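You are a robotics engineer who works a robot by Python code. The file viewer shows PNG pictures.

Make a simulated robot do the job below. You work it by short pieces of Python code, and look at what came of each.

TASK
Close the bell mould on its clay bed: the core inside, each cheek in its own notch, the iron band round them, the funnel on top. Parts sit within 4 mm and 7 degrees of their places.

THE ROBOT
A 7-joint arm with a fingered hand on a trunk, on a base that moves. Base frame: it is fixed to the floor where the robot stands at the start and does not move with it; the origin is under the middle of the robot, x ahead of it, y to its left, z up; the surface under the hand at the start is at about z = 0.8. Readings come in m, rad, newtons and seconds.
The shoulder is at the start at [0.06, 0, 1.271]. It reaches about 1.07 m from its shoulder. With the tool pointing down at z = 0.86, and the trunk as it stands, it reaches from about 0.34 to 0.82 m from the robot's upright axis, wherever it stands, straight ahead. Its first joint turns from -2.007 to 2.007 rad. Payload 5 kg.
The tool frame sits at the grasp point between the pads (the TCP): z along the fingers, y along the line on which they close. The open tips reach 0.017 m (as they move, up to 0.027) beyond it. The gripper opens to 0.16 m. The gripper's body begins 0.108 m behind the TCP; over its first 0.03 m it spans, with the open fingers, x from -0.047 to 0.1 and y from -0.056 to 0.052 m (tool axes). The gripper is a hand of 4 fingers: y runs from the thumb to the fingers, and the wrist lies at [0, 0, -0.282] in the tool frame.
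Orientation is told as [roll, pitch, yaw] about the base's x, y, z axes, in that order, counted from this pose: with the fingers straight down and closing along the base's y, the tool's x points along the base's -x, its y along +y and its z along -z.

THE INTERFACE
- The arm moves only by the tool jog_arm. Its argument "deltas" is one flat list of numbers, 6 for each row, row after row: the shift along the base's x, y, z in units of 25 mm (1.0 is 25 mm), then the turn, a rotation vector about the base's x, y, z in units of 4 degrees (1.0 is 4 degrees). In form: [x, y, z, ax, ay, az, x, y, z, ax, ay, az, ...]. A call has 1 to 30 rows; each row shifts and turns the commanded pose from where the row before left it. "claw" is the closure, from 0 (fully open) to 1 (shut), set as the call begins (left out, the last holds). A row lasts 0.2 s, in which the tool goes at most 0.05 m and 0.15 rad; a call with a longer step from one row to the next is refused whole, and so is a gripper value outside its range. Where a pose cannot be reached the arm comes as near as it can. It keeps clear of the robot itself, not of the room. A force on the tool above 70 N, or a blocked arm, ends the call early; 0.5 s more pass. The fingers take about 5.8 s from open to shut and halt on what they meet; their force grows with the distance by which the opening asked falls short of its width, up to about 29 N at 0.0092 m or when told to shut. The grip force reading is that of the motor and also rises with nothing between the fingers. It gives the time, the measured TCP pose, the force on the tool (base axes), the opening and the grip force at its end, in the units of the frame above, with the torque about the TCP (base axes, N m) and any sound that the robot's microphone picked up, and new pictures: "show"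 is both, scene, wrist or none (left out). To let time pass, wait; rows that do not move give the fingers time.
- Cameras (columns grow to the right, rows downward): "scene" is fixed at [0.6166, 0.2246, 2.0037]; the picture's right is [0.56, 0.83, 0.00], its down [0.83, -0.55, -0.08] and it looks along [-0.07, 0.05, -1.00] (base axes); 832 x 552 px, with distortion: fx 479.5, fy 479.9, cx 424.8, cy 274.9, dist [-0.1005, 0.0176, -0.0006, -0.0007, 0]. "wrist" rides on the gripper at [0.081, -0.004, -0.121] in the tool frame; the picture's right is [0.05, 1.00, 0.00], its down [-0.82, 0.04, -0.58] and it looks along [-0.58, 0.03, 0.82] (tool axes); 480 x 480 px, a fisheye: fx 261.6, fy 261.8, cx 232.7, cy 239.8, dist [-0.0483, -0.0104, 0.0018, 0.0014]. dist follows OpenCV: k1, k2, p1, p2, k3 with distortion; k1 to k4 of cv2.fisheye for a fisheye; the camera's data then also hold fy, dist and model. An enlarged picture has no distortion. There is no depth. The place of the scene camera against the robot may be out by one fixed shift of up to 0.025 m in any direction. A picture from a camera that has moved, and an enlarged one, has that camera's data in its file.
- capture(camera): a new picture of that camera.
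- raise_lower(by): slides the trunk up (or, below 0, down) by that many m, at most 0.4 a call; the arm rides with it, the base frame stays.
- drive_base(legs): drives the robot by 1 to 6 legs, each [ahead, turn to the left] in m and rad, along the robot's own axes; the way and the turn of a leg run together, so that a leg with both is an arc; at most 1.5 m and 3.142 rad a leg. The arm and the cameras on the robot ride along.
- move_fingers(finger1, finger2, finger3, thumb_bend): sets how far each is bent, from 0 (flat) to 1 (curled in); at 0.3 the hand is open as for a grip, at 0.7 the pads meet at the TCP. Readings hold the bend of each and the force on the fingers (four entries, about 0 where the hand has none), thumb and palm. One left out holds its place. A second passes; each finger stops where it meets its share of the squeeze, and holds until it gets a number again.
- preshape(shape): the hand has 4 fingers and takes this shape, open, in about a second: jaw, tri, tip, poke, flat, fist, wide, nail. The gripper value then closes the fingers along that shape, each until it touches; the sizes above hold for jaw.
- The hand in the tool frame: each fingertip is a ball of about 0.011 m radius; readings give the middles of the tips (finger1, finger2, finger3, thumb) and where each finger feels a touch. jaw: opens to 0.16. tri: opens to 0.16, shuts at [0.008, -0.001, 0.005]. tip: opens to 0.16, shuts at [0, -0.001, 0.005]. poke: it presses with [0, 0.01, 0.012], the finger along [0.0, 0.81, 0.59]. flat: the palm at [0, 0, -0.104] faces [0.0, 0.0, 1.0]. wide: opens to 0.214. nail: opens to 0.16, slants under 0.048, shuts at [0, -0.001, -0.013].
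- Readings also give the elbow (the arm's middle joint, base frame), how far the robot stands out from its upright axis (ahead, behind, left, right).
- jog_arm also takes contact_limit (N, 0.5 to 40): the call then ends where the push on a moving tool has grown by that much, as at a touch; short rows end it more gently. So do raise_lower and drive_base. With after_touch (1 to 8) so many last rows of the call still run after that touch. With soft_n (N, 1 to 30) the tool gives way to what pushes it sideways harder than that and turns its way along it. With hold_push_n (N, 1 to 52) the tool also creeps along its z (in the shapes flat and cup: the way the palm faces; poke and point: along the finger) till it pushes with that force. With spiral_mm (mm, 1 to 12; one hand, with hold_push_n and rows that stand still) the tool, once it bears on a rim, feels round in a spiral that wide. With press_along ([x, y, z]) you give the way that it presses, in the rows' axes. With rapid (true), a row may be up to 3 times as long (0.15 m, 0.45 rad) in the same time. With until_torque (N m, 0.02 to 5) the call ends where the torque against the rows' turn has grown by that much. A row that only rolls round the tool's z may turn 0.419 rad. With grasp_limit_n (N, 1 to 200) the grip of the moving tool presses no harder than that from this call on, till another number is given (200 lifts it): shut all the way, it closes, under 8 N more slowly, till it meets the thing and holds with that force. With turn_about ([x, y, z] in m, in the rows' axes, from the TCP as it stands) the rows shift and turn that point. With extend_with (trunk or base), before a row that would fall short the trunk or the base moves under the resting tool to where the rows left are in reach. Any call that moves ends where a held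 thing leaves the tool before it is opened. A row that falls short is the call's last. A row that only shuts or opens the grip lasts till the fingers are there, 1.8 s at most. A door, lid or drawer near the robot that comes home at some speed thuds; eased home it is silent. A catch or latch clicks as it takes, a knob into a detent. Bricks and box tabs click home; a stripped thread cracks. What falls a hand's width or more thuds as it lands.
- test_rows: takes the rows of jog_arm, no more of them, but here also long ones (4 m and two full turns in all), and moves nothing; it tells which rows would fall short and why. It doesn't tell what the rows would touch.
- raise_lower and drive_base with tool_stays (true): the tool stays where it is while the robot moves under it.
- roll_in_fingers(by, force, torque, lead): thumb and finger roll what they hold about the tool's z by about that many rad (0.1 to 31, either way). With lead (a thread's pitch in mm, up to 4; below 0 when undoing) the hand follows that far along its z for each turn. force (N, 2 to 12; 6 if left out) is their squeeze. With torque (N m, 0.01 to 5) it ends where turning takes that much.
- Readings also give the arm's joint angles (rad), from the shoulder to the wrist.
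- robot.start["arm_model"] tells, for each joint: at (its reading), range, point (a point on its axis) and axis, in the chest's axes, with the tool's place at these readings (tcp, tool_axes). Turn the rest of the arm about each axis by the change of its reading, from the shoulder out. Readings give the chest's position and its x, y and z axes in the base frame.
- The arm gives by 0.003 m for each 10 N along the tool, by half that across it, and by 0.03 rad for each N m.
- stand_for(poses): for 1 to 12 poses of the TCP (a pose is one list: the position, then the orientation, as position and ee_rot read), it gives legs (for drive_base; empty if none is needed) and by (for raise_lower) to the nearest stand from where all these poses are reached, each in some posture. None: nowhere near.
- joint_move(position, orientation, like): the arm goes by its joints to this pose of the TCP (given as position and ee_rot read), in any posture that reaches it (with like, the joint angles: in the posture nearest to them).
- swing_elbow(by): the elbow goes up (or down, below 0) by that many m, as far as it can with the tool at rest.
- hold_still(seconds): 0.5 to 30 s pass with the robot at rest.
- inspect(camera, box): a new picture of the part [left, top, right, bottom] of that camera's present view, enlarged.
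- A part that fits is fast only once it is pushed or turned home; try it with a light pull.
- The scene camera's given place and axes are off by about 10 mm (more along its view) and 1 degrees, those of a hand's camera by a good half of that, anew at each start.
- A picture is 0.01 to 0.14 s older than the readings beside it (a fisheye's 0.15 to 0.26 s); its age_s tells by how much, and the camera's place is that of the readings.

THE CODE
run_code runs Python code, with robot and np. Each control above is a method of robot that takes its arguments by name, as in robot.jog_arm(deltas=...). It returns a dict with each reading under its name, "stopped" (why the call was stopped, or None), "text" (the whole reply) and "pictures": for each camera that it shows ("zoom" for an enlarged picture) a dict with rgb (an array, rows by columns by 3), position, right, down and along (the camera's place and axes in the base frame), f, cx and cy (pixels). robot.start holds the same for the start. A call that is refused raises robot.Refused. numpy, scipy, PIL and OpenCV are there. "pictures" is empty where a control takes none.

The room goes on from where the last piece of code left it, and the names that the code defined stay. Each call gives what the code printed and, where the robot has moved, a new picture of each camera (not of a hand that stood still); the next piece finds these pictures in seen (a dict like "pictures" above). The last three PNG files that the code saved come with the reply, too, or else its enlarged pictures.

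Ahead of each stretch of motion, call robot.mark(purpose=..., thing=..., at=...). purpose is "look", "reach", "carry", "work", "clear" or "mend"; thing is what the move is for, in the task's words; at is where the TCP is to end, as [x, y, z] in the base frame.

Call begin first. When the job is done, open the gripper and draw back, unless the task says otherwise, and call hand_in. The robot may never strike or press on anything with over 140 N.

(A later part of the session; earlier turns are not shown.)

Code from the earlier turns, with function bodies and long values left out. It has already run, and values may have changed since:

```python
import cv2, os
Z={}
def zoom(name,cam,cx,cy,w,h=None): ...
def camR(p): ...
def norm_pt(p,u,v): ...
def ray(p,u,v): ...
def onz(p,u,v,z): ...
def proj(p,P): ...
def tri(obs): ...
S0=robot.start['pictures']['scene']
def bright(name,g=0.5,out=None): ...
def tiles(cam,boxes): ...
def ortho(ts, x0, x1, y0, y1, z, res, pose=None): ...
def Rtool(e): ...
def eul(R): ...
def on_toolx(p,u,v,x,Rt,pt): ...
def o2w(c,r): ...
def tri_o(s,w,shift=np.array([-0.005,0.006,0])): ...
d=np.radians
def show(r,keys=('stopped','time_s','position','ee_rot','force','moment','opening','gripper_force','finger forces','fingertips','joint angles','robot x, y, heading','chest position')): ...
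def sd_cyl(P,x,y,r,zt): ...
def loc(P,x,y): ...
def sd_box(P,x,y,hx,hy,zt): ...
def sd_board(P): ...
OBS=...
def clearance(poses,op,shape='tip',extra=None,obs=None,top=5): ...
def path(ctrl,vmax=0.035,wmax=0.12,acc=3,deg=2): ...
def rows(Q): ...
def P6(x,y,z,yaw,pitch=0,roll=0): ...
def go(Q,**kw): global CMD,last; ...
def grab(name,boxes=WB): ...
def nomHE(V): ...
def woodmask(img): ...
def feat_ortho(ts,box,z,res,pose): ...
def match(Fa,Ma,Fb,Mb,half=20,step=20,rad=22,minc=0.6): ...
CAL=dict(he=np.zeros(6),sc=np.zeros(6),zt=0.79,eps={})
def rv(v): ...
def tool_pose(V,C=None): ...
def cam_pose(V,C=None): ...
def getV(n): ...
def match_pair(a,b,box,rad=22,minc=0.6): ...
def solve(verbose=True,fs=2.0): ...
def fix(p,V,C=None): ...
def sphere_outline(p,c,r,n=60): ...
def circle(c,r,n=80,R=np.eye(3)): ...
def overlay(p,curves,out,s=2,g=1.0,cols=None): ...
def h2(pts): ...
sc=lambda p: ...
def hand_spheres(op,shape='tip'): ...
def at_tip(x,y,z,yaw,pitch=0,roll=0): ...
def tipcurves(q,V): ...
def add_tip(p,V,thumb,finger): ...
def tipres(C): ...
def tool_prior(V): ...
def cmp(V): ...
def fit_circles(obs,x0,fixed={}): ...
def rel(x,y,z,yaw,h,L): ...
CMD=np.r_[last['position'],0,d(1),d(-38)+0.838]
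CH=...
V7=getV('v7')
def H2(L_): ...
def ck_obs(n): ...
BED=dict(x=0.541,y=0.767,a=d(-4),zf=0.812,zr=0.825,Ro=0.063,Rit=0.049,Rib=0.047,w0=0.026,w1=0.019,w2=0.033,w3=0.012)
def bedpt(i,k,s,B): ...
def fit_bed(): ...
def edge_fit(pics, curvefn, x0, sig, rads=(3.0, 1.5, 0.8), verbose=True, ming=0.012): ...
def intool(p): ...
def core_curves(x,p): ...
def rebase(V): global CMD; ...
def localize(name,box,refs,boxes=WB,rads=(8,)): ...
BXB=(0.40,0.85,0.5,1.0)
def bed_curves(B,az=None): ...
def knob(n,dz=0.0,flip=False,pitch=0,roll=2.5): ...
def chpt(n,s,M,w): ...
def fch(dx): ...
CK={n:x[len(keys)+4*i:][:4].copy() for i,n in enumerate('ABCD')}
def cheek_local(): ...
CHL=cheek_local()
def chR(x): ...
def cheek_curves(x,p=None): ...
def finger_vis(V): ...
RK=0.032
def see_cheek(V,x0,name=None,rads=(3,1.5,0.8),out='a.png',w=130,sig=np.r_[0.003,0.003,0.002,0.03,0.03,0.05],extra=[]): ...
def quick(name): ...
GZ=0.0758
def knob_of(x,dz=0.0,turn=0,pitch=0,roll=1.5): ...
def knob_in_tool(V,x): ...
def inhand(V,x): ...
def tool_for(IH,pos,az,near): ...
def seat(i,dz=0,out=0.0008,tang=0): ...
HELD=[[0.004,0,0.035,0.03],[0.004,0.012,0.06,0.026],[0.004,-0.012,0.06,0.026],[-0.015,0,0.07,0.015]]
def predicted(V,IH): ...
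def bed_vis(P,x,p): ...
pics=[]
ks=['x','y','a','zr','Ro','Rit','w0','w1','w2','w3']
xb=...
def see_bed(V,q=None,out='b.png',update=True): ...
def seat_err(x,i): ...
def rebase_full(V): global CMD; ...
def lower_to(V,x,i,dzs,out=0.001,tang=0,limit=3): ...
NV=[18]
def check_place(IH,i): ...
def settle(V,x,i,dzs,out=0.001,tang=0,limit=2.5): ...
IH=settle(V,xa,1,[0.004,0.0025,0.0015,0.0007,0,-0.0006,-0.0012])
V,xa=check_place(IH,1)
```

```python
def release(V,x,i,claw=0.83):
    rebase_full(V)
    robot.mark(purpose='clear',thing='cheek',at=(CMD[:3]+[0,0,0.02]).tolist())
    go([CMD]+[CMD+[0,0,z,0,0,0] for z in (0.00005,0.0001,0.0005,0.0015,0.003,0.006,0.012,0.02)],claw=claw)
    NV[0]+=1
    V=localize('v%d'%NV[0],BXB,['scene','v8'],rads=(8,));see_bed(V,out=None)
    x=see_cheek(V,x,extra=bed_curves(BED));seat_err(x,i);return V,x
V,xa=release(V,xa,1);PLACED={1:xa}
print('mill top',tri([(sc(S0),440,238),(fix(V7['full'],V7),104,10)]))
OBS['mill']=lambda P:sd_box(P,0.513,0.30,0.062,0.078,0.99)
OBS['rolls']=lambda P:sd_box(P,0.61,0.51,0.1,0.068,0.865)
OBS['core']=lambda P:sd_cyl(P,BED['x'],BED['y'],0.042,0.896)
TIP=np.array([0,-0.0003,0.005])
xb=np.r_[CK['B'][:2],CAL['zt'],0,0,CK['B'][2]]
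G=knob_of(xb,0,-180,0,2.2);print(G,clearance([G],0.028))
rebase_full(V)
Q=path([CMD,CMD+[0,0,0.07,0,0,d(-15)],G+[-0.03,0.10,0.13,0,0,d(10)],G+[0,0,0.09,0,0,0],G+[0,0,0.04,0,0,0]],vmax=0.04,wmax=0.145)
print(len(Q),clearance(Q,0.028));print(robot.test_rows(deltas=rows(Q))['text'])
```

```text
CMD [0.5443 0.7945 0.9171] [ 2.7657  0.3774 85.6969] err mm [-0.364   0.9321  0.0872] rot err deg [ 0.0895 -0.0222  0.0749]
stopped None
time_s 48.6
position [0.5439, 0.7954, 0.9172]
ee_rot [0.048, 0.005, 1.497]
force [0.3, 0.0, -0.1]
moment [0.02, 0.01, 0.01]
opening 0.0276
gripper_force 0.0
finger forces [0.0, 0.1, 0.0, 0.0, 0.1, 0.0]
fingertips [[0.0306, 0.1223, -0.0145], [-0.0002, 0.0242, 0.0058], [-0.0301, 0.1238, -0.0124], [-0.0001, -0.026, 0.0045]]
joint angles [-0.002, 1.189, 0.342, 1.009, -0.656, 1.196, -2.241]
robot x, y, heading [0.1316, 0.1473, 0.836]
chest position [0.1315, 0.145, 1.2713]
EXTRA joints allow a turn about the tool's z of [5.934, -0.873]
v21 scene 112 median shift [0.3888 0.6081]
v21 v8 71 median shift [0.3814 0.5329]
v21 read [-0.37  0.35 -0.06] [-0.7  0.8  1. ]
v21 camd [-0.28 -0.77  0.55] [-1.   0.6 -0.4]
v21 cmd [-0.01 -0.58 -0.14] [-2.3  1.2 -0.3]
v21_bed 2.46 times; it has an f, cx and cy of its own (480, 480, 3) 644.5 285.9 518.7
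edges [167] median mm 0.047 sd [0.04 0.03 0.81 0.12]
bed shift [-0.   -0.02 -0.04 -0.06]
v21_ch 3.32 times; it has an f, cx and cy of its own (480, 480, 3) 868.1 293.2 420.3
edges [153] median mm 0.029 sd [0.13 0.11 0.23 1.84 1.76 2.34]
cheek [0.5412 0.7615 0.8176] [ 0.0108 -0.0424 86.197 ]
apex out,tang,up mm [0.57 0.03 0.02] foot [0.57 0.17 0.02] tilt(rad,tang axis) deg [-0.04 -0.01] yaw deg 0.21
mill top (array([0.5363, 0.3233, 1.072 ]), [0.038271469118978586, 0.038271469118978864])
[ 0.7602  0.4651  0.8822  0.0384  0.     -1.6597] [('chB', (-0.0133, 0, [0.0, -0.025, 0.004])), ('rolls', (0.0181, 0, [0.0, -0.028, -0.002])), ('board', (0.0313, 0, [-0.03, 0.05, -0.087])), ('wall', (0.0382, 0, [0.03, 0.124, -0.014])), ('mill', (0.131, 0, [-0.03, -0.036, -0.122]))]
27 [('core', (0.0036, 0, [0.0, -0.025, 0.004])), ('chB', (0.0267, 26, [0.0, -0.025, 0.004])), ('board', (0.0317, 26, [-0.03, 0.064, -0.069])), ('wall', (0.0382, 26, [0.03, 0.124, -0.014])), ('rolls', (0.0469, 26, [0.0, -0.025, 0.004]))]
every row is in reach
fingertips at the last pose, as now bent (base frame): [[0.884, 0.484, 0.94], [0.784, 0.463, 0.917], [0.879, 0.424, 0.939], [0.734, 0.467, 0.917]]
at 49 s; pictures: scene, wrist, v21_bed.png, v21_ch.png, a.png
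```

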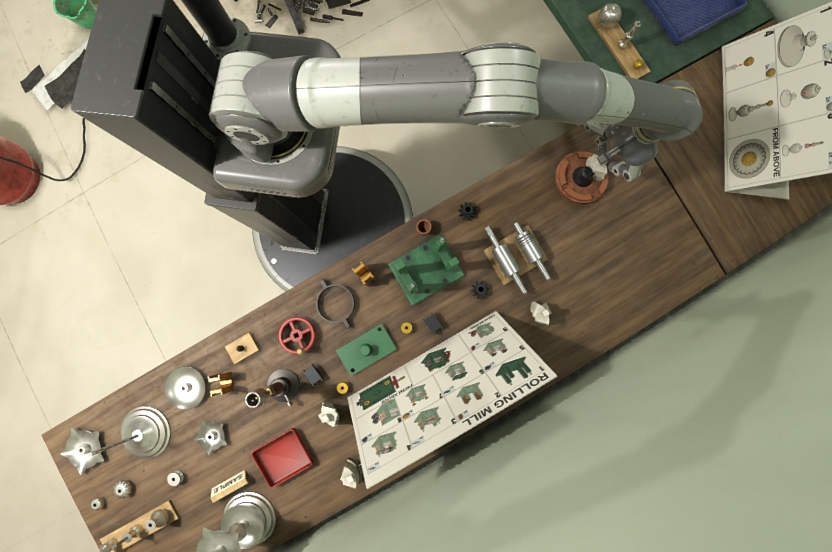

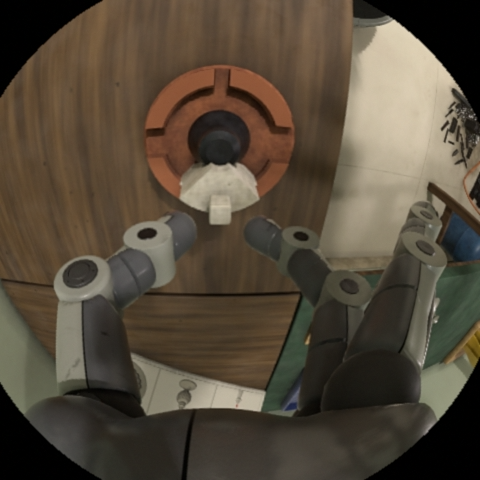

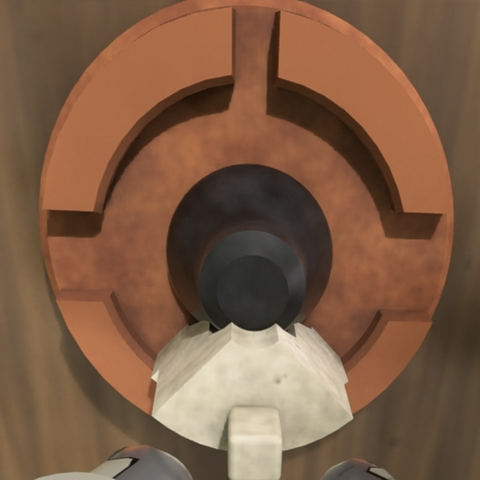

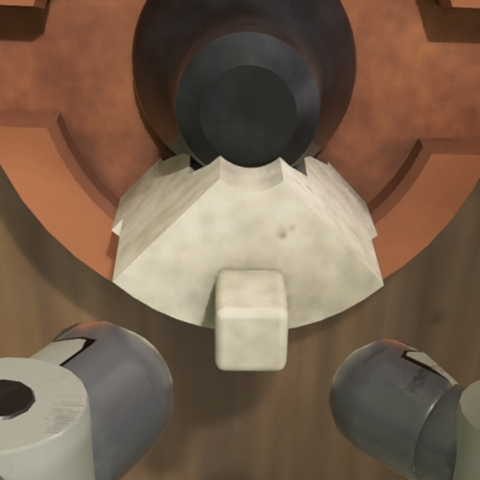

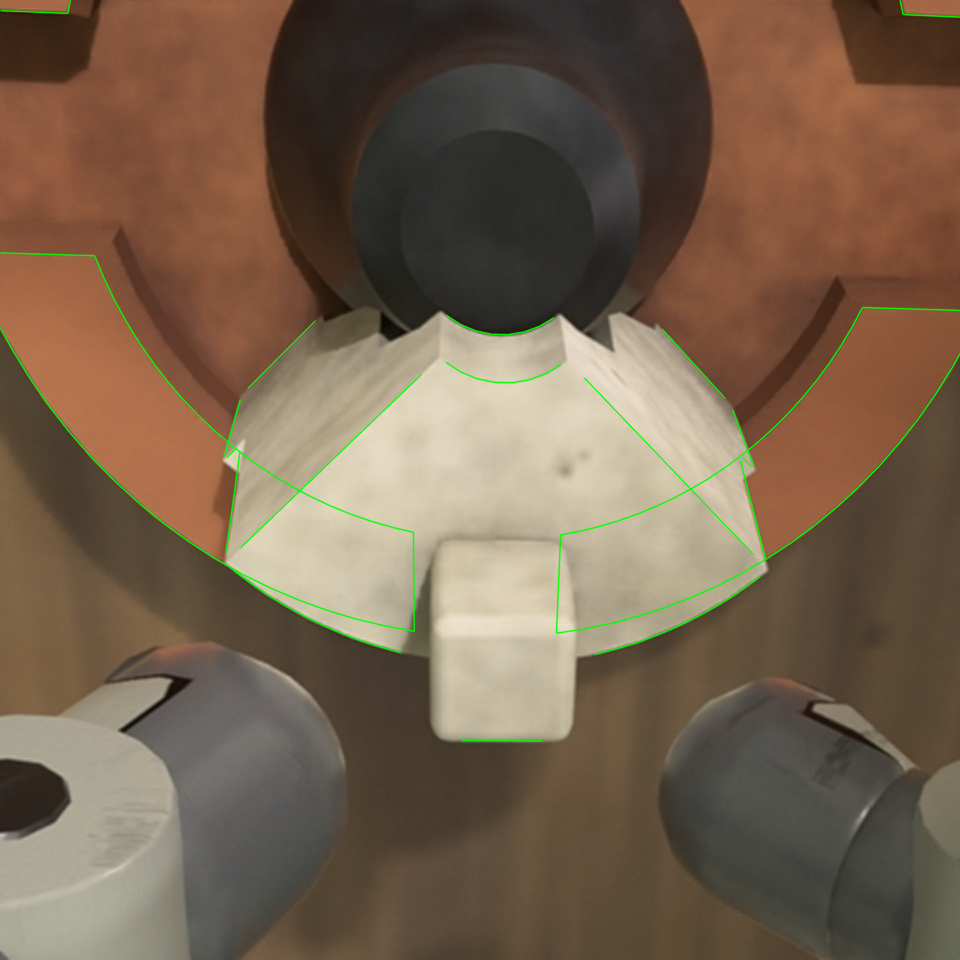

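```python
CHL_IN=CHL
def cheek_local_out(w):
    M=CH;cs=[]
    def ln(a,b,n,t0=0.08,t1=0.92): t=np.linspace(t0,t1,n)[:,None];cs.append(a*(1-t)+b*t)
    def arc(r,z,a0,a1,n): t=np.radians(np.linspace(a0,a1,n));cs.append(np.c_[r*np.cos(t),r*np.sin(t),0*t+z])
    for s in (1,-1):
        c=lambda k:chpt(k,s,M,w)
        ln(c('ti'),c('to'),20);ln(c('to'),c('bb'),10);ln(c('fb'),c('ft'),8)
        arc(M['Rt'],M['H'],s*13,s*43,14);arc(M['Rf0'],0,s*(np.degrees(np.arcsin(w/2/M['Rf0']))+4),s*43,12)
        ln(c('tt'),c('tt')-[0.014,0,0],6,0.15,0.9)
    ln(chpt('tb',1,M,w),chpt('tb',-1,M,w),10,0.15,0.85)
    return cs
robot.mark(purpose='reach',thing='cheek',at=G[:3].tolist())
go(Q)
CHL=cheek_local_out(0.0296)
BXC=(0.55,0.95,0.3,0.85)
V=localize('v22',BXC,['scene','v7'],rads=(10,))
xb=see_cheek(V,xb,w=110);print(knob_in_tool(V,xb))
```

```text
CMD [0.7602 0.4651 0.9222] [  2.2      0.     -95.0916] err mm [-0.2045  1.2784 -0.5709] rot err deg [0.146  0.3552 0.2101]
stopped None
time_s 54.1
position [0.76, 0.4664, 0.9216]
ee_rot [0.032, 0.002, -1.656]
force [0.9, -0.2, -0.7]
moment [-0.01, 0.02, 0.03]
opening 0.0276
gripper_force 0.1
finger forces [0.0, 0.1, 0.1, 0.0, 0.0, 0.0]
fingertips [[0.0298, 0.123, -0.0126], [-0.0002, 0.0242, 0.0058], [-0.0301, 0.1238, -0.0124], [-0.0001, -0.026, 0.0045]]
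joint angles [0.206, 0.988, -0.29, 1.41, 0.094, 0.888, 0.086]
robot x, y, heading [0.1316, 0.1473, 0.836]
chest position [0.1317, 0.1448, 1.2713]
EXTRA joints allow a turn about the tool's z of [3.665, -3.665]
v22 scene 81 median shift [-0.3991  1.7504]
v22 v7 44 median shift [-1.0473  1.7019]
v22 read [ 0.59 -0.42 -2.41] [-0.7 -0.5  0.2]
v22 camd [-0.74 -1.29 -1.82] [-2.6 -0.5 -1. ]
v22 cmd [ 0.8  -1.69 -1.83] [-3.2 -6.7 -3.5]
v22_ch 4.01 times; it has an f, cx and cy of its own (480, 480, 3) 1048.5 301.5 446.2
edges [150] median mm 0.036 sd [0.11 0.09 0.31 1.82 1.83 2.37]
cheek [0.7569 0.4333 0.801 ] [ 0.2035 -0.0474 84.8728]
[-1.9613 -0.7614 42.0427]
at 54 s; pictures: scene, wrist, v22_ch.png, a.png
```

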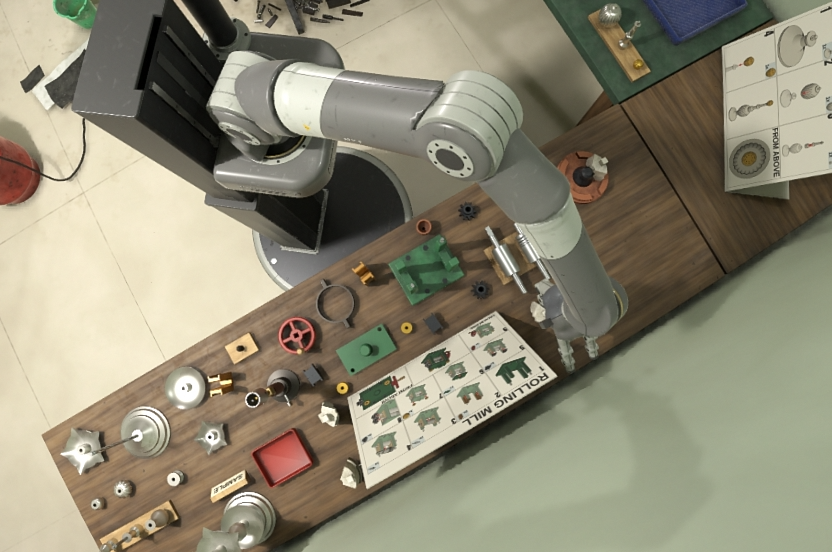

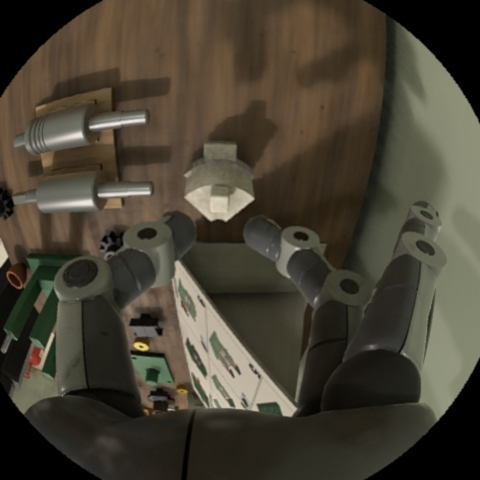

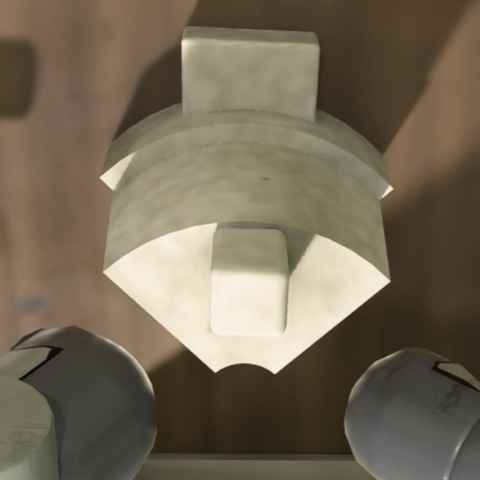

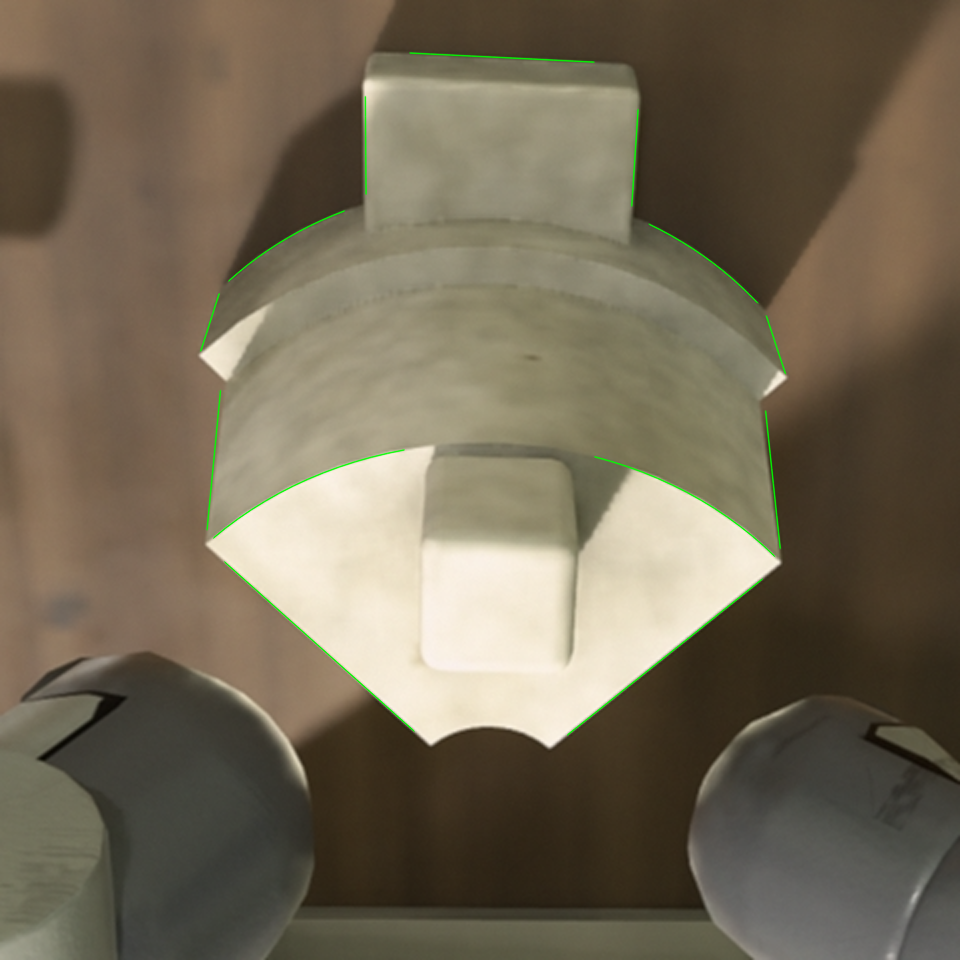

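```python
CH['Rb']=0.0425;CHL_IN=cheek_local()
t_=np.radians(np.linspace(-36,36,8));CHL=CHL_B=cheek_local_out(0.0298)+[np.c_[CH['ri']*np.cos(t_),CH['ri']*np.sin(t_),0*t_+CH['H']]]
def to_knob(V,x,box,refs,dz=0.0007,claw=0.84):
    rebase_full(V);tp,tR=tool_pose(V)
    xx=x.copy();xx[3:5]=0
    dl=x[:3]+chR(x)@[RK,0,GZ]-(tp+tR@TIP);T=CMD+np.r_[dl+[0,0,dz],0,0,0]
    dy=(x[5]-CMD[5]+np.pi/2)%np.pi-np.pi/2
    if abs(dy)>d(1): T[5]+=dy
    robot.mark(purpose='reach',thing='cheek',at=T[:3].tolist())
    go(path([CMD,T+[0,0,0.02,0,0,0],T],vmax=0.015),claw=claw)
    NV[0]+=1;V=localize('v%d'%NV[0],box,refs);x=see_cheek(V,x,w=120);print('knob in tool',knob_in_tool(V,x));return V,x
NV[0]=22
V,xb=to_knob(V,xb,BXC,['scene','v22'])
```

```text
CMD [0.7598 0.4649 0.8827] [  1.8039   0.1499 -94.8929] err mm [ 0.0918 -2.2241 -2.1547] rot err deg [-0.0377 -0.0264  0.011 ]
stopped None
time_s 55.4
position [0.7599, 0.4627, 0.8805]
ee_rot [0.032, 0.002, -1.656]
force [-0.5, -0.3, 1.0]
moment [-0.02, 0.01, 0.01]
opening 0.0262
gripper_force 0.1
finger forces [0.0, 0.1, 0.1, 0.0, 0.0, 0.1]
fingertips [[0.0298, 0.123, -0.0126], [0.0004, 0.0226, 0.0058], [-0.0304, 0.122, -0.0129], [0.0001, -0.0254, 0.0039]]
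joint angles [0.222, 1.059, -0.271, 1.391, 0.126, 0.824, 0.094]
robot x, y, heading [0.1316, 0.1473, 0.836]
chest position [0.1316, 0.1449, 1.2713]
EXTRA joints allow a turn about the tool's z of [3.665, -3.665]
v23 scene 58 median shift [-0.0638  0.7417]
v23 v22 50 median shift [-0.1332  0.6187]
v23 read [-0.17 -0.42 -0.12] [0.2 1.8 0.3]
v23 camd [ 0.69 -0.81 -0.79] [-1.   0.3 -2. ]
v23 cmd [-0.26  1.81  2.04] [0.9 2.3 0.1]
v23_ch 3.73 times; it has an f, cx and cy of its own (480, 480, 3) 976.7 301.1 346.6
edges [102] median mm 0.035 sd [0.12 0.11 0.3  2.26 2.4  2.9 ]
cheek [0.7569 0.4334 0.8013] [ 0.1722 -0.0725 84.9859]
knob in tool [ 1.8947 -0.4031 -1.5812]
at 55 s; pictures: scene, wrist, v23_ch.png, a.png
```

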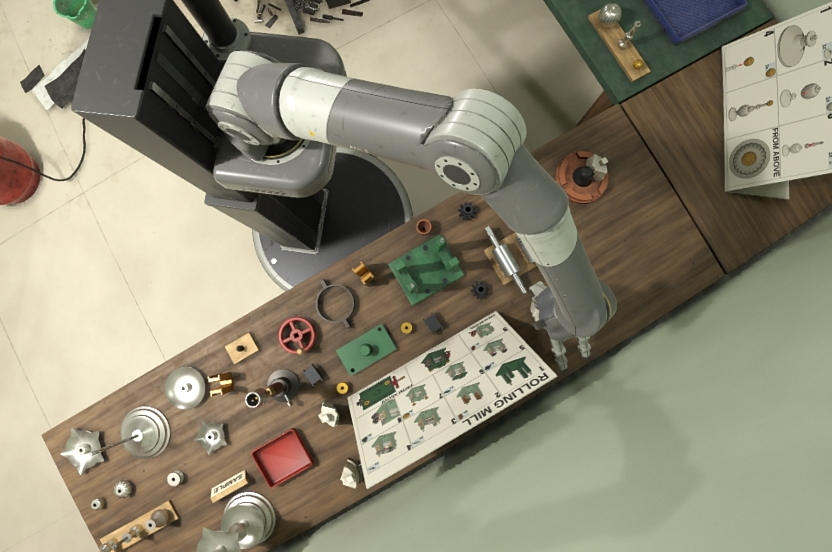

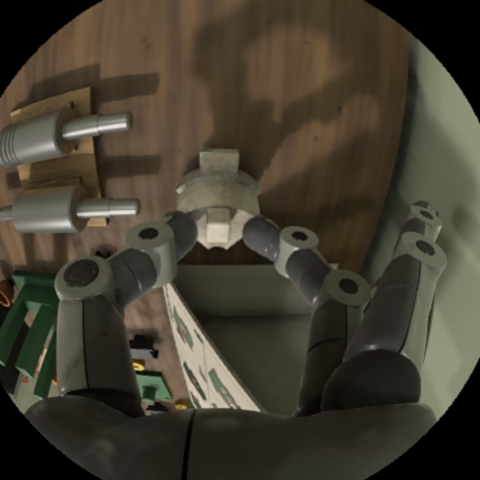

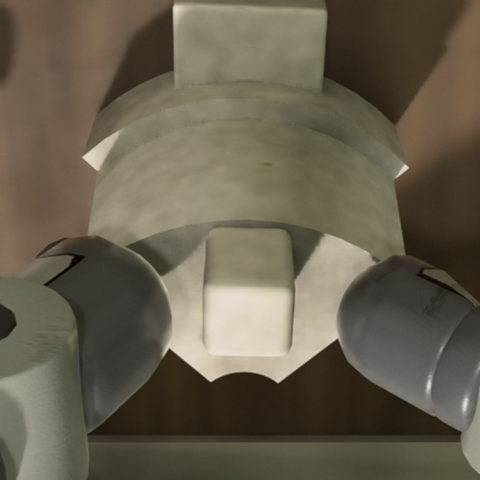

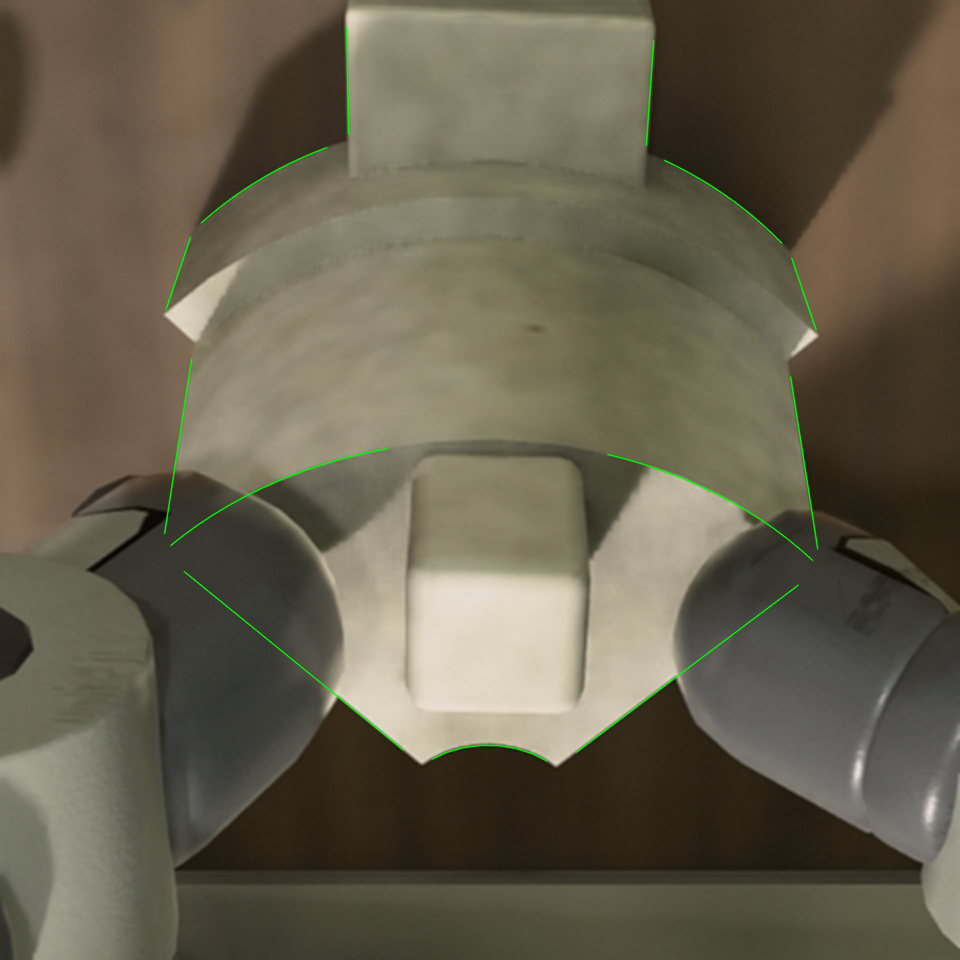

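```python
def relook(x,w=125,out='a.png',extra=[]):
    NV[0]+=1;V=quick('v%d'%NV[0]);x=see_cheek(V,x,w=w,out=out,extra=extra);k=knob_in_tool(V,x);print('knob in tool',k);return V,x,k
def nudge(V,x,dz=0.0002):
    rebase_full(V);tp,tR=tool_pose(V);dl=x[:3]+chR(x)@[RK,0,GZ+dz]-(tp+tR@TIP)
    go([CMD,CMD+np.r_[dl,0,0,0]]);return relook(x)
def pinch(x):
    go([CMD,CMD],claw=1.0,grasp_limit_n=12);return relook(x)
def okk(k): return abs(k[0])<2 and abs(k[1])<2.2 and -0.7<k[2]<1.3
V,xb,k=nudge(V,xb)
if okk(k): V,xb,k=pinch(xb)
```

```text
CMD [0.7598 0.465  0.8824] [  1.9385   0.1113 -94.9002] err mm [-1.075  -0.1405 -1.0895] rot err deg [ 0.0025 -0.0098  0.0184]
stopped None
time_s 55.9
position [0.7587, 0.4649, 0.8813]
ee_rot [0.034, 0.002, -1.656]
force [-0.3, -0.3, -0.1]
moment [-0.01, 0.02, 0.02]
opening 0.0262
gripper_force 0.1
finger forces [0.0, 0.0, 0.0, 0.0, 0.0, 0.0]
fingertips [[0.0298, 0.123, -0.0126], [0.0004, 0.0226, 0.0058], [-0.0304, 0.122, -0.0129], [0.0001, -0.0254, 0.0039]]
joint angles [0.216, 1.054, -0.272, 1.395, 0.126, 0.826, 0.098]
robot x, y, heading [0.1316, 0.1473, 0.836]
chest position [0.1313, 0.1449, 1.2713]
EXTRA joints allow a turn about the tool's z of [3.665, -3.665]
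v24_ch 3.58 times; it has an f, cx and cy of its own (480, 480, 3) 935.6 296.9 336.7
edges [100] median mm 0.035 sd [0.12 0.11 0.3  2.3  2.45 2.94]
cheek [0.7569 0.4348 0.8031] [ 0.1377 -0.0287 85.0128]
knob in tool [ 1.4532 -0.0368 -1.5611]
at 56 s; pictures: scene, wrist, v24_ch.png, a.png
```

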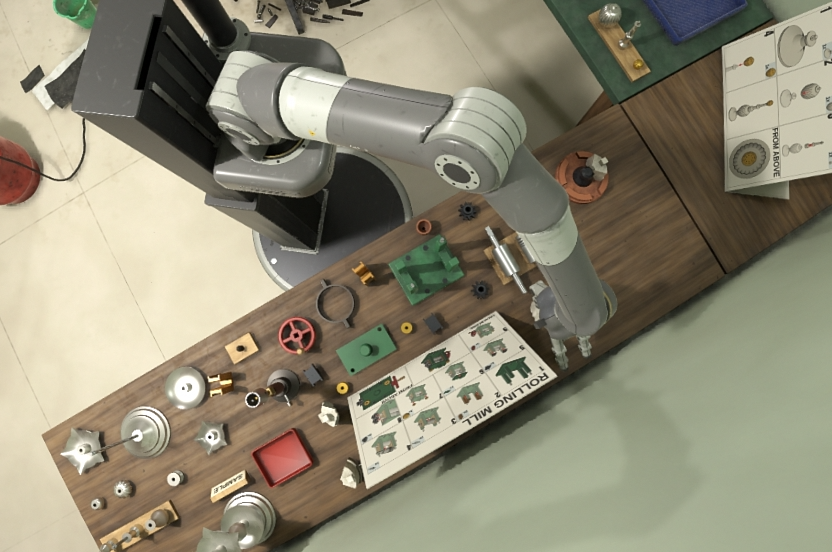

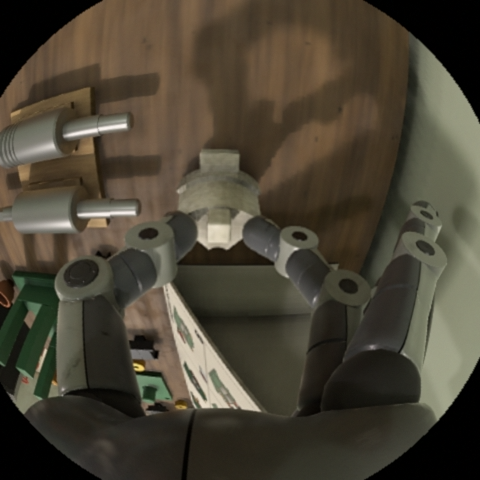

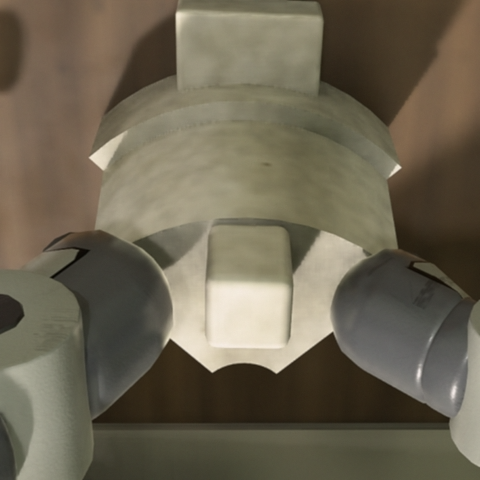

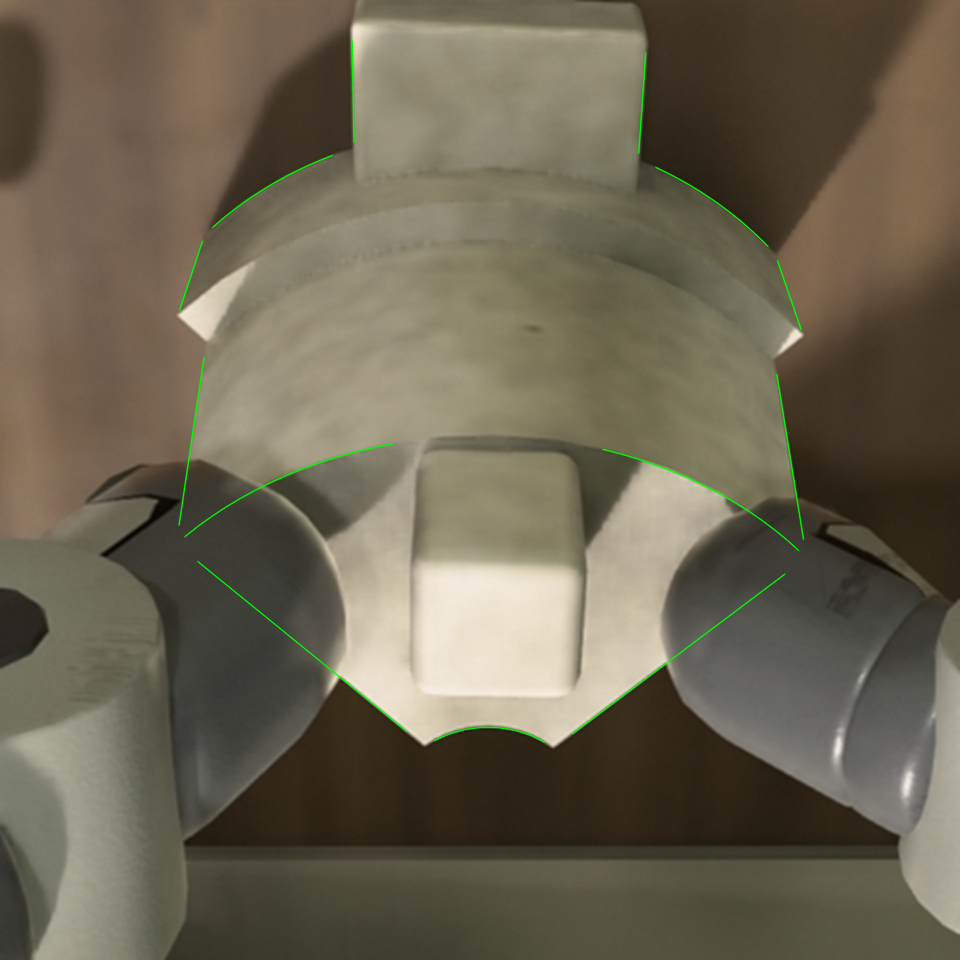

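```python
V,xb,k=pinch(xb)
```

```text
CMD [0.7598 0.465  0.8824] [  1.9385   0.1113 -94.9002] err mm [-0.575  -0.3405 -1.4895] rot err deg [0.0122 0.1044 0.0186]
stopped None
time_s 57.4
position [0.7592, 0.4647, 0.8809]
ee_rot [0.032, 0.002, -1.656]
force [-0.3, -1.1, 0.4]
moment [0.0, -0.03, 0.0]
opening 0.0116
gripper_force 11.9
finger forces [0.0, 10.1, 0.0, 0.0, 10.1, 0.1]
fingertips [[0.0294, 0.1123, -0.0036], [0.0002, 0.0145, 0.006], [-0.0299, 0.1091, -0.003], [-0.0005, -0.0169, 0.0028]]
joint angles [0.218, 1.056, -0.272, 1.393, 0.126, 0.826, 0.096]
robot x, y, heading [0.1316, 0.1473, 0.836]
chest position [0.1316, 0.1449, 1.2713]
EXTRA mean force [0.03, -0.14, 0.24]
EXTRA touch [None, [-0.0001, 0.0062, 0.0059], None, [-0.0003, -0.0074, 0.0044]]
EXTRA joints allow a turn about the tool's z of [3.665, -3.665]
v25_ch 3.57 times; it has an f, cx and cy of its own (480, 480, 3) 933.8 296.7 340.4
edges [95] median mm 0.04 sd [0.12 0.11 0.35 2.67 2.97 2.98]
cheek [0.7559 0.4337 0.8026] [ 0.3845  0.9298 85.0871]
knob in tool [ 0.0477  0.2448 -1.14  ]
at 57 s; pictures: scene, wrist, v25_ch.png, a.png
```

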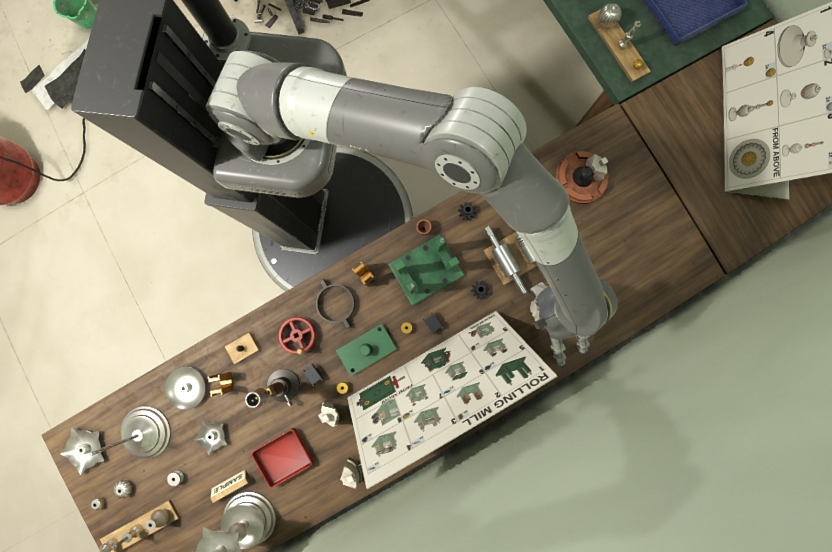

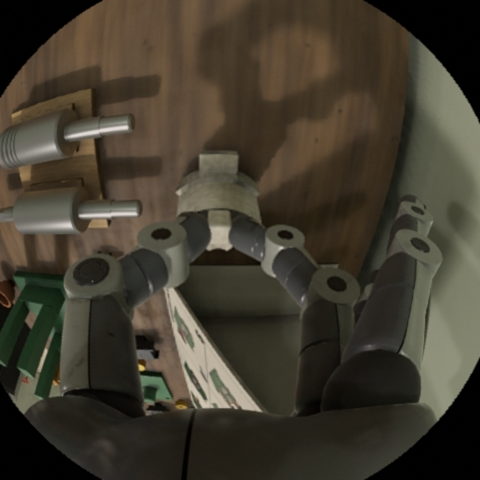

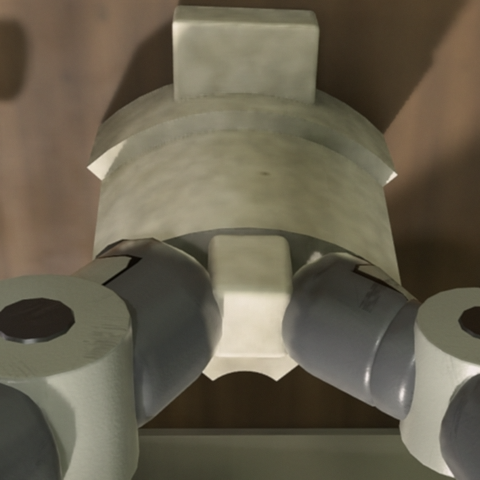

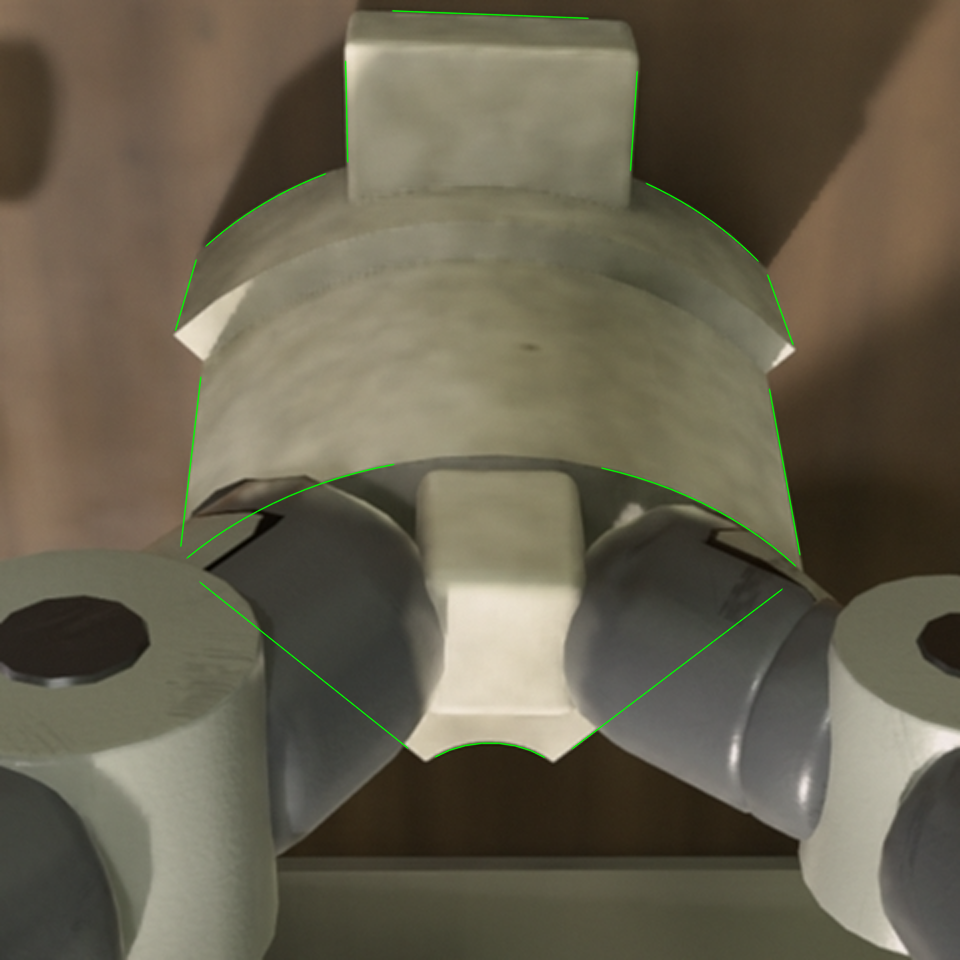

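```python
def still(Q,n=2): Q=np.array(Q);return np.vstack([Q]+[Q[-1:]]*n)
OBS.pop('chB')
IH=inhand(V,xb);rebase_full(V)
T=tool_for(IH,*seat(2,0.018,0.006),-4);T2=tool_for(IH,*seat(2,0.11,0.02),-4);print(T[:3],np.degrees(T[3:]))
Q=path([CMD,CMD+[0,0.005,0.12,0,0,0],T2+[0.02,-0.03,0.01,0,0,0],T+[-0.006,0,0.05,0,0,0],T],vmax=0.035,wmax=0.13,acc=4)
xa=PLACED[1];cA=xa[:3]+chR(xa)@[0.03,0,0]
print(len(Q),clearance(Q,0.012,extra=HELD,obs={**{k:v for k,v in OBS.items() if k!='core'},'A':lambda P:sd_cyl(P,cA[0],cA[1],0.012,0.896)}))
print(Q[-12:])
robot.mark(purpose='carry',thing='cheek',at=(T[:3]-[0,0,0.018]).tolist())
go(still(Q))
V,xb=check_place(IH,2)
```

```text
[0.5033 0.7635 0.9152] [ 2.7926 -0.1894 -3.979 ]
21 [('A', (0.0065, 20, [0.004, 0.012, 0.06])), ('rolls', (0.0099, 3, [0.004, -0.012, 0.06])), ('board', (0.0312, 0, [-0.03, 0.05, -0.087])), ('wall', (0.0386, 0, [0.03, 0.124, -0.014])), ('mill', (0.1303, 3, [0.0, -0.068, -0.06]))]
[[ 0.6447  0.5915  1.009   0.0397 -0.0004 -0.9272]
 [ 0.6251  0.6122  1.0103  0.041  -0.0009 -0.8029]
 [ 0.6054  0.6332  1.0111  0.0423 -0.0013 -0.6785]
 [ 0.5855  0.6544  1.0114  0.0436 -0.0017 -0.5541]
 [ 0.5655  0.676   1.0111  0.0449 -0.0021 -0.4297]
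 [ 0.5453  0.6981  1.0096  0.0463 -0.0025 -0.3053]
 [ 0.5246  0.7215  1.006   0.0476 -0.0029 -0.181 ]
 [ 0.505   0.7459  0.9951  0.0487 -0.0033 -0.0744]
 [ 0.5003  0.7586  0.965   0.0487 -0.0033 -0.0694]
 [ 0.5009  0.7624  0.9402  0.0487 -0.0033 -0.0694]
 [ 0.5023  0.7634  0.9235  0.0487 -0.0033 -0.0694]
 [ 0.5033  0.7635  0.9152  0.0487 -0.0033 -0.0694]]
CMD [0.5033 0.7635 0.9152] [ 2.7926 -0.1894 -3.979 ] err mm [-1.6713  0.022   0.0058] rot err deg [ 0.359  -0.0083 -0.2597]
stopped None
time_s 62.0
position [0.5016, 0.7635, 0.9152]
ee_rot [0.055, -0.003, -0.074]
force [0.4, 0.3, -1.0]
moment [-0.02, -0.02, 0.04]
opening 0.0116
gripper_force 12.1
finger forces [0.1, 10.1, 0.0, 0.0, 10.1, 0.1]
fingertips [[0.0301, 0.1057, -0.0005], [0.0002, 0.0145, 0.006], [-0.0298, 0.1038, 0.0016], [-0.0005, -0.0169, 0.0028]]
joint angles [-0.148, 0.99, 0.082, 1.386, -0.288, 0.836, -0.635]
robot x, y, heading [0.1316, 0.1473, 0.836]
chest position [0.1314, 0.145, 1.2713]
EXTRA mean force [-0.12, -0.48, -0.34]
EXTRA touch [None, [0.0, 0.007, 0.005], None, [0.0003, -0.0075, 0.0039]]
EXTRA joints allow a turn about the tool's z of [4.712, -2.793]
v26 scene 186 median shift [0.0192 0.3907]
v26 v8 149 median shift [-0.0393  0.5229]
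v26 read [-0.9   0.18  0.24] [-0.6  1.3  1.1]
v26 camd [ 0.02 -1.57  0.12] [ 1.  -0.2 -0.6]
v26 cmd [0.77 0.16 0.23] [-6.8  1.5  5.7]
v26_bed 2.93 times; it has an f, cx and cy of its own (480, 480, 3) 766.8 296.8 290.4
edges [88] median mm 0.045 sd [0.08 0.05 1.56 0.2 ]
bed shift [ 0.21 -0.31 -0.96 -0.12]
v26_ch 3.42 times; it has an f, cx and cy of its own (480, 480, 3) 895.3 296.7 331.3
edges [95] median mm 0.091 sd [0.11 0.13 0.39 3.36 3.37 3.14]
cheek [0.5343 0.7611 0.8354] [ -0.0121   0.0284 175.7056]
knob in tool [ 0.1025  0.2767 -1.2504]
apex out,tang,up mm [ 7.08  0.05 17.98] foot [ 7.08 -0.1  18.  ] tilt(rad,tang axis) deg [ 0.01 -0.03] yaw deg -0.23
at 62 s; pictures: scene, wrist, v26_bed.png, v26_ch.png, a.png
```

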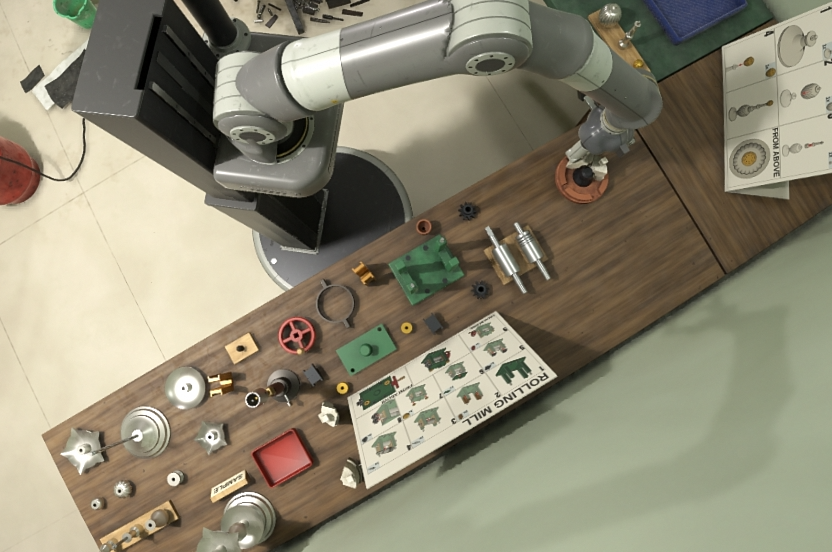

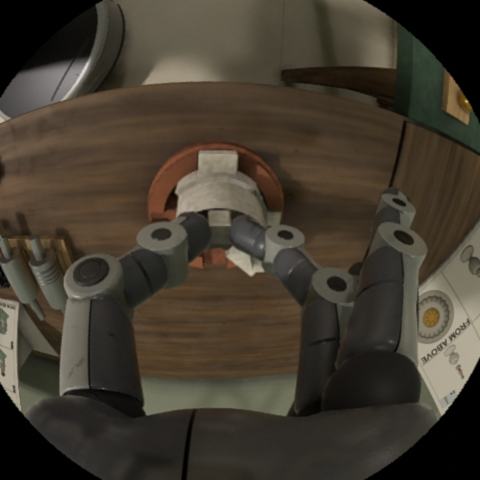

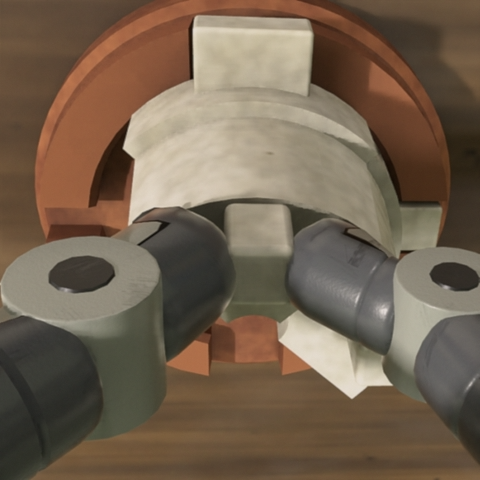

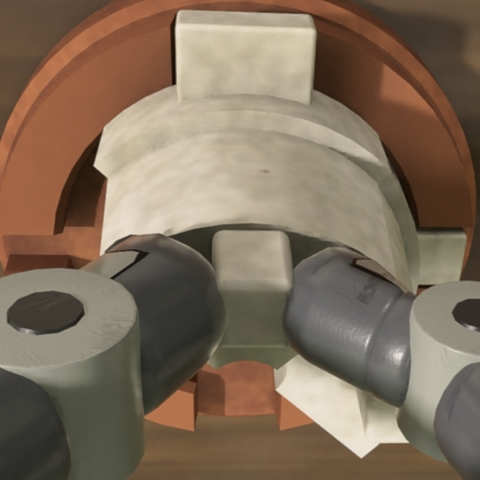

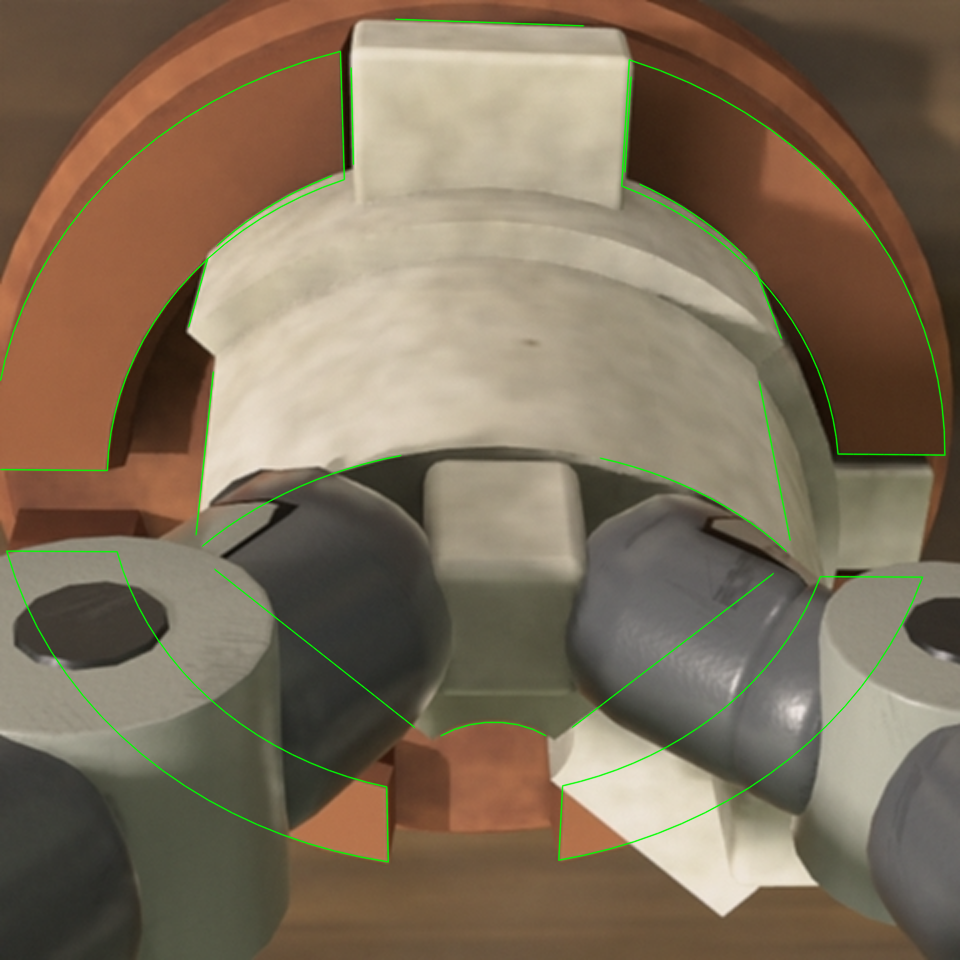

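```python
def glide(V,x,i,pts,tang=0,limit=2.5,n=2):
    # pts: (outward offset, height) in mm ; pure translation
    rebase_full(V);Q=[CMD]
    for o_,z in pts:
        p0,az=seat(i,z/1000,o_/1000,tang);Q.append(CMD+np.r_[p0+rv([0,0,az])@[0.038,0,0]-(x[:3]+chR(x)@[0.038,0,0]),0,0,0])
    go(still(Q,n),contact_limit=limit);return inhand(V,x)
IH=glide(V,xb,2,[(4.5,16.5),(2.2,14.5),(1.2,12),(1.1,9),(1.1,6),(1.1,4)])
V,xb=check_place(IH,2)
```

```text
CMD [0.5085 0.7628 0.901 ] [ 3.1891 -0.2462 -4.3054] err mm [0.7431 0.4058 0.0393] rot err deg [-0.0322  0.0769  0.0654]
stopped None
time_s 63.8
position [0.5092, 0.7632, 0.901]
ee_rot [0.055, -0.003, -0.074]
force [0.0, 0.1, -1.8]
moment [-0.02, 0.01, -0.01]
opening 0.0116
gripper_force 12.1
finger forces [0.0, 10.1, 0.0, 0.1, 10.0, 0.0]
fingertips [[0.0301, 0.1057, -0.0005], [0.0002, 0.0145, 0.006], [-0.0298, 0.1038, 0.0016], [-0.0005, -0.0169, 0.0028]]
joint angles [-0.14, 1.021, 0.082, 1.361, -0.288, 0.826, -0.641]
robot x, y, heading [0.1316, 0.1473, 0.836]
chest position [0.1314, 0.145, 1.2713]
EXTRA mean force [-0.3, 0.07, -0.88]
EXTRA touch [None, [0.0001, 0.0073, 0.0052], None, [0.0006, -0.0072, 0.0038]]
EXTRA joints allow a turn about the tool's z of [4.538, -2.793]
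v27 scene 171 median shift [0.1031 0.082 ]
v27 v8 143 median shift [0.1328 0.0412]
v27 read [-0.23  0.17  0.27] [-1.3  1.6  1.4]
v27 camd [ 0.41 -0.28  0.46] [ 0.8 -0.2  0.2]
v27 cmd [-0.97 -0.24  0.23] [-0.7  0.2  0.2]
v27_bed 2.93 times; it has an f, cx and cy of its own (480, 480, 3) 767.4 296.7 283.7
edges [120] median mm 0.037 sd [0.07 0.04 1.06 0.18]
bed shift [-0.09  0.   -0.08  0.22]
v27_ch 3.42 times; it has an f, cx and cy of its own (480, 480, 3) 895.3 296.7 331.3
edges [94] median mm 0.114 sd [0.13 0.17 0.42 3.92 3.85 3.84]
cheek [0.5416 0.7613 0.8211] [  0.3785  -0.1877 176.328 ]
knob in tool [ 0.006  -0.0534 -1.1179]
apex out,tang,up mm [-0.28 -0.72  3.5 ] foot [-0.28 -0.46  3.39] tilt(rad,tang axis) deg [-0.39  0.16] yaw deg 0.4
at 64 s; pictures: scene, wrist, v27_bed.png, v27_ch.png, a.png
```

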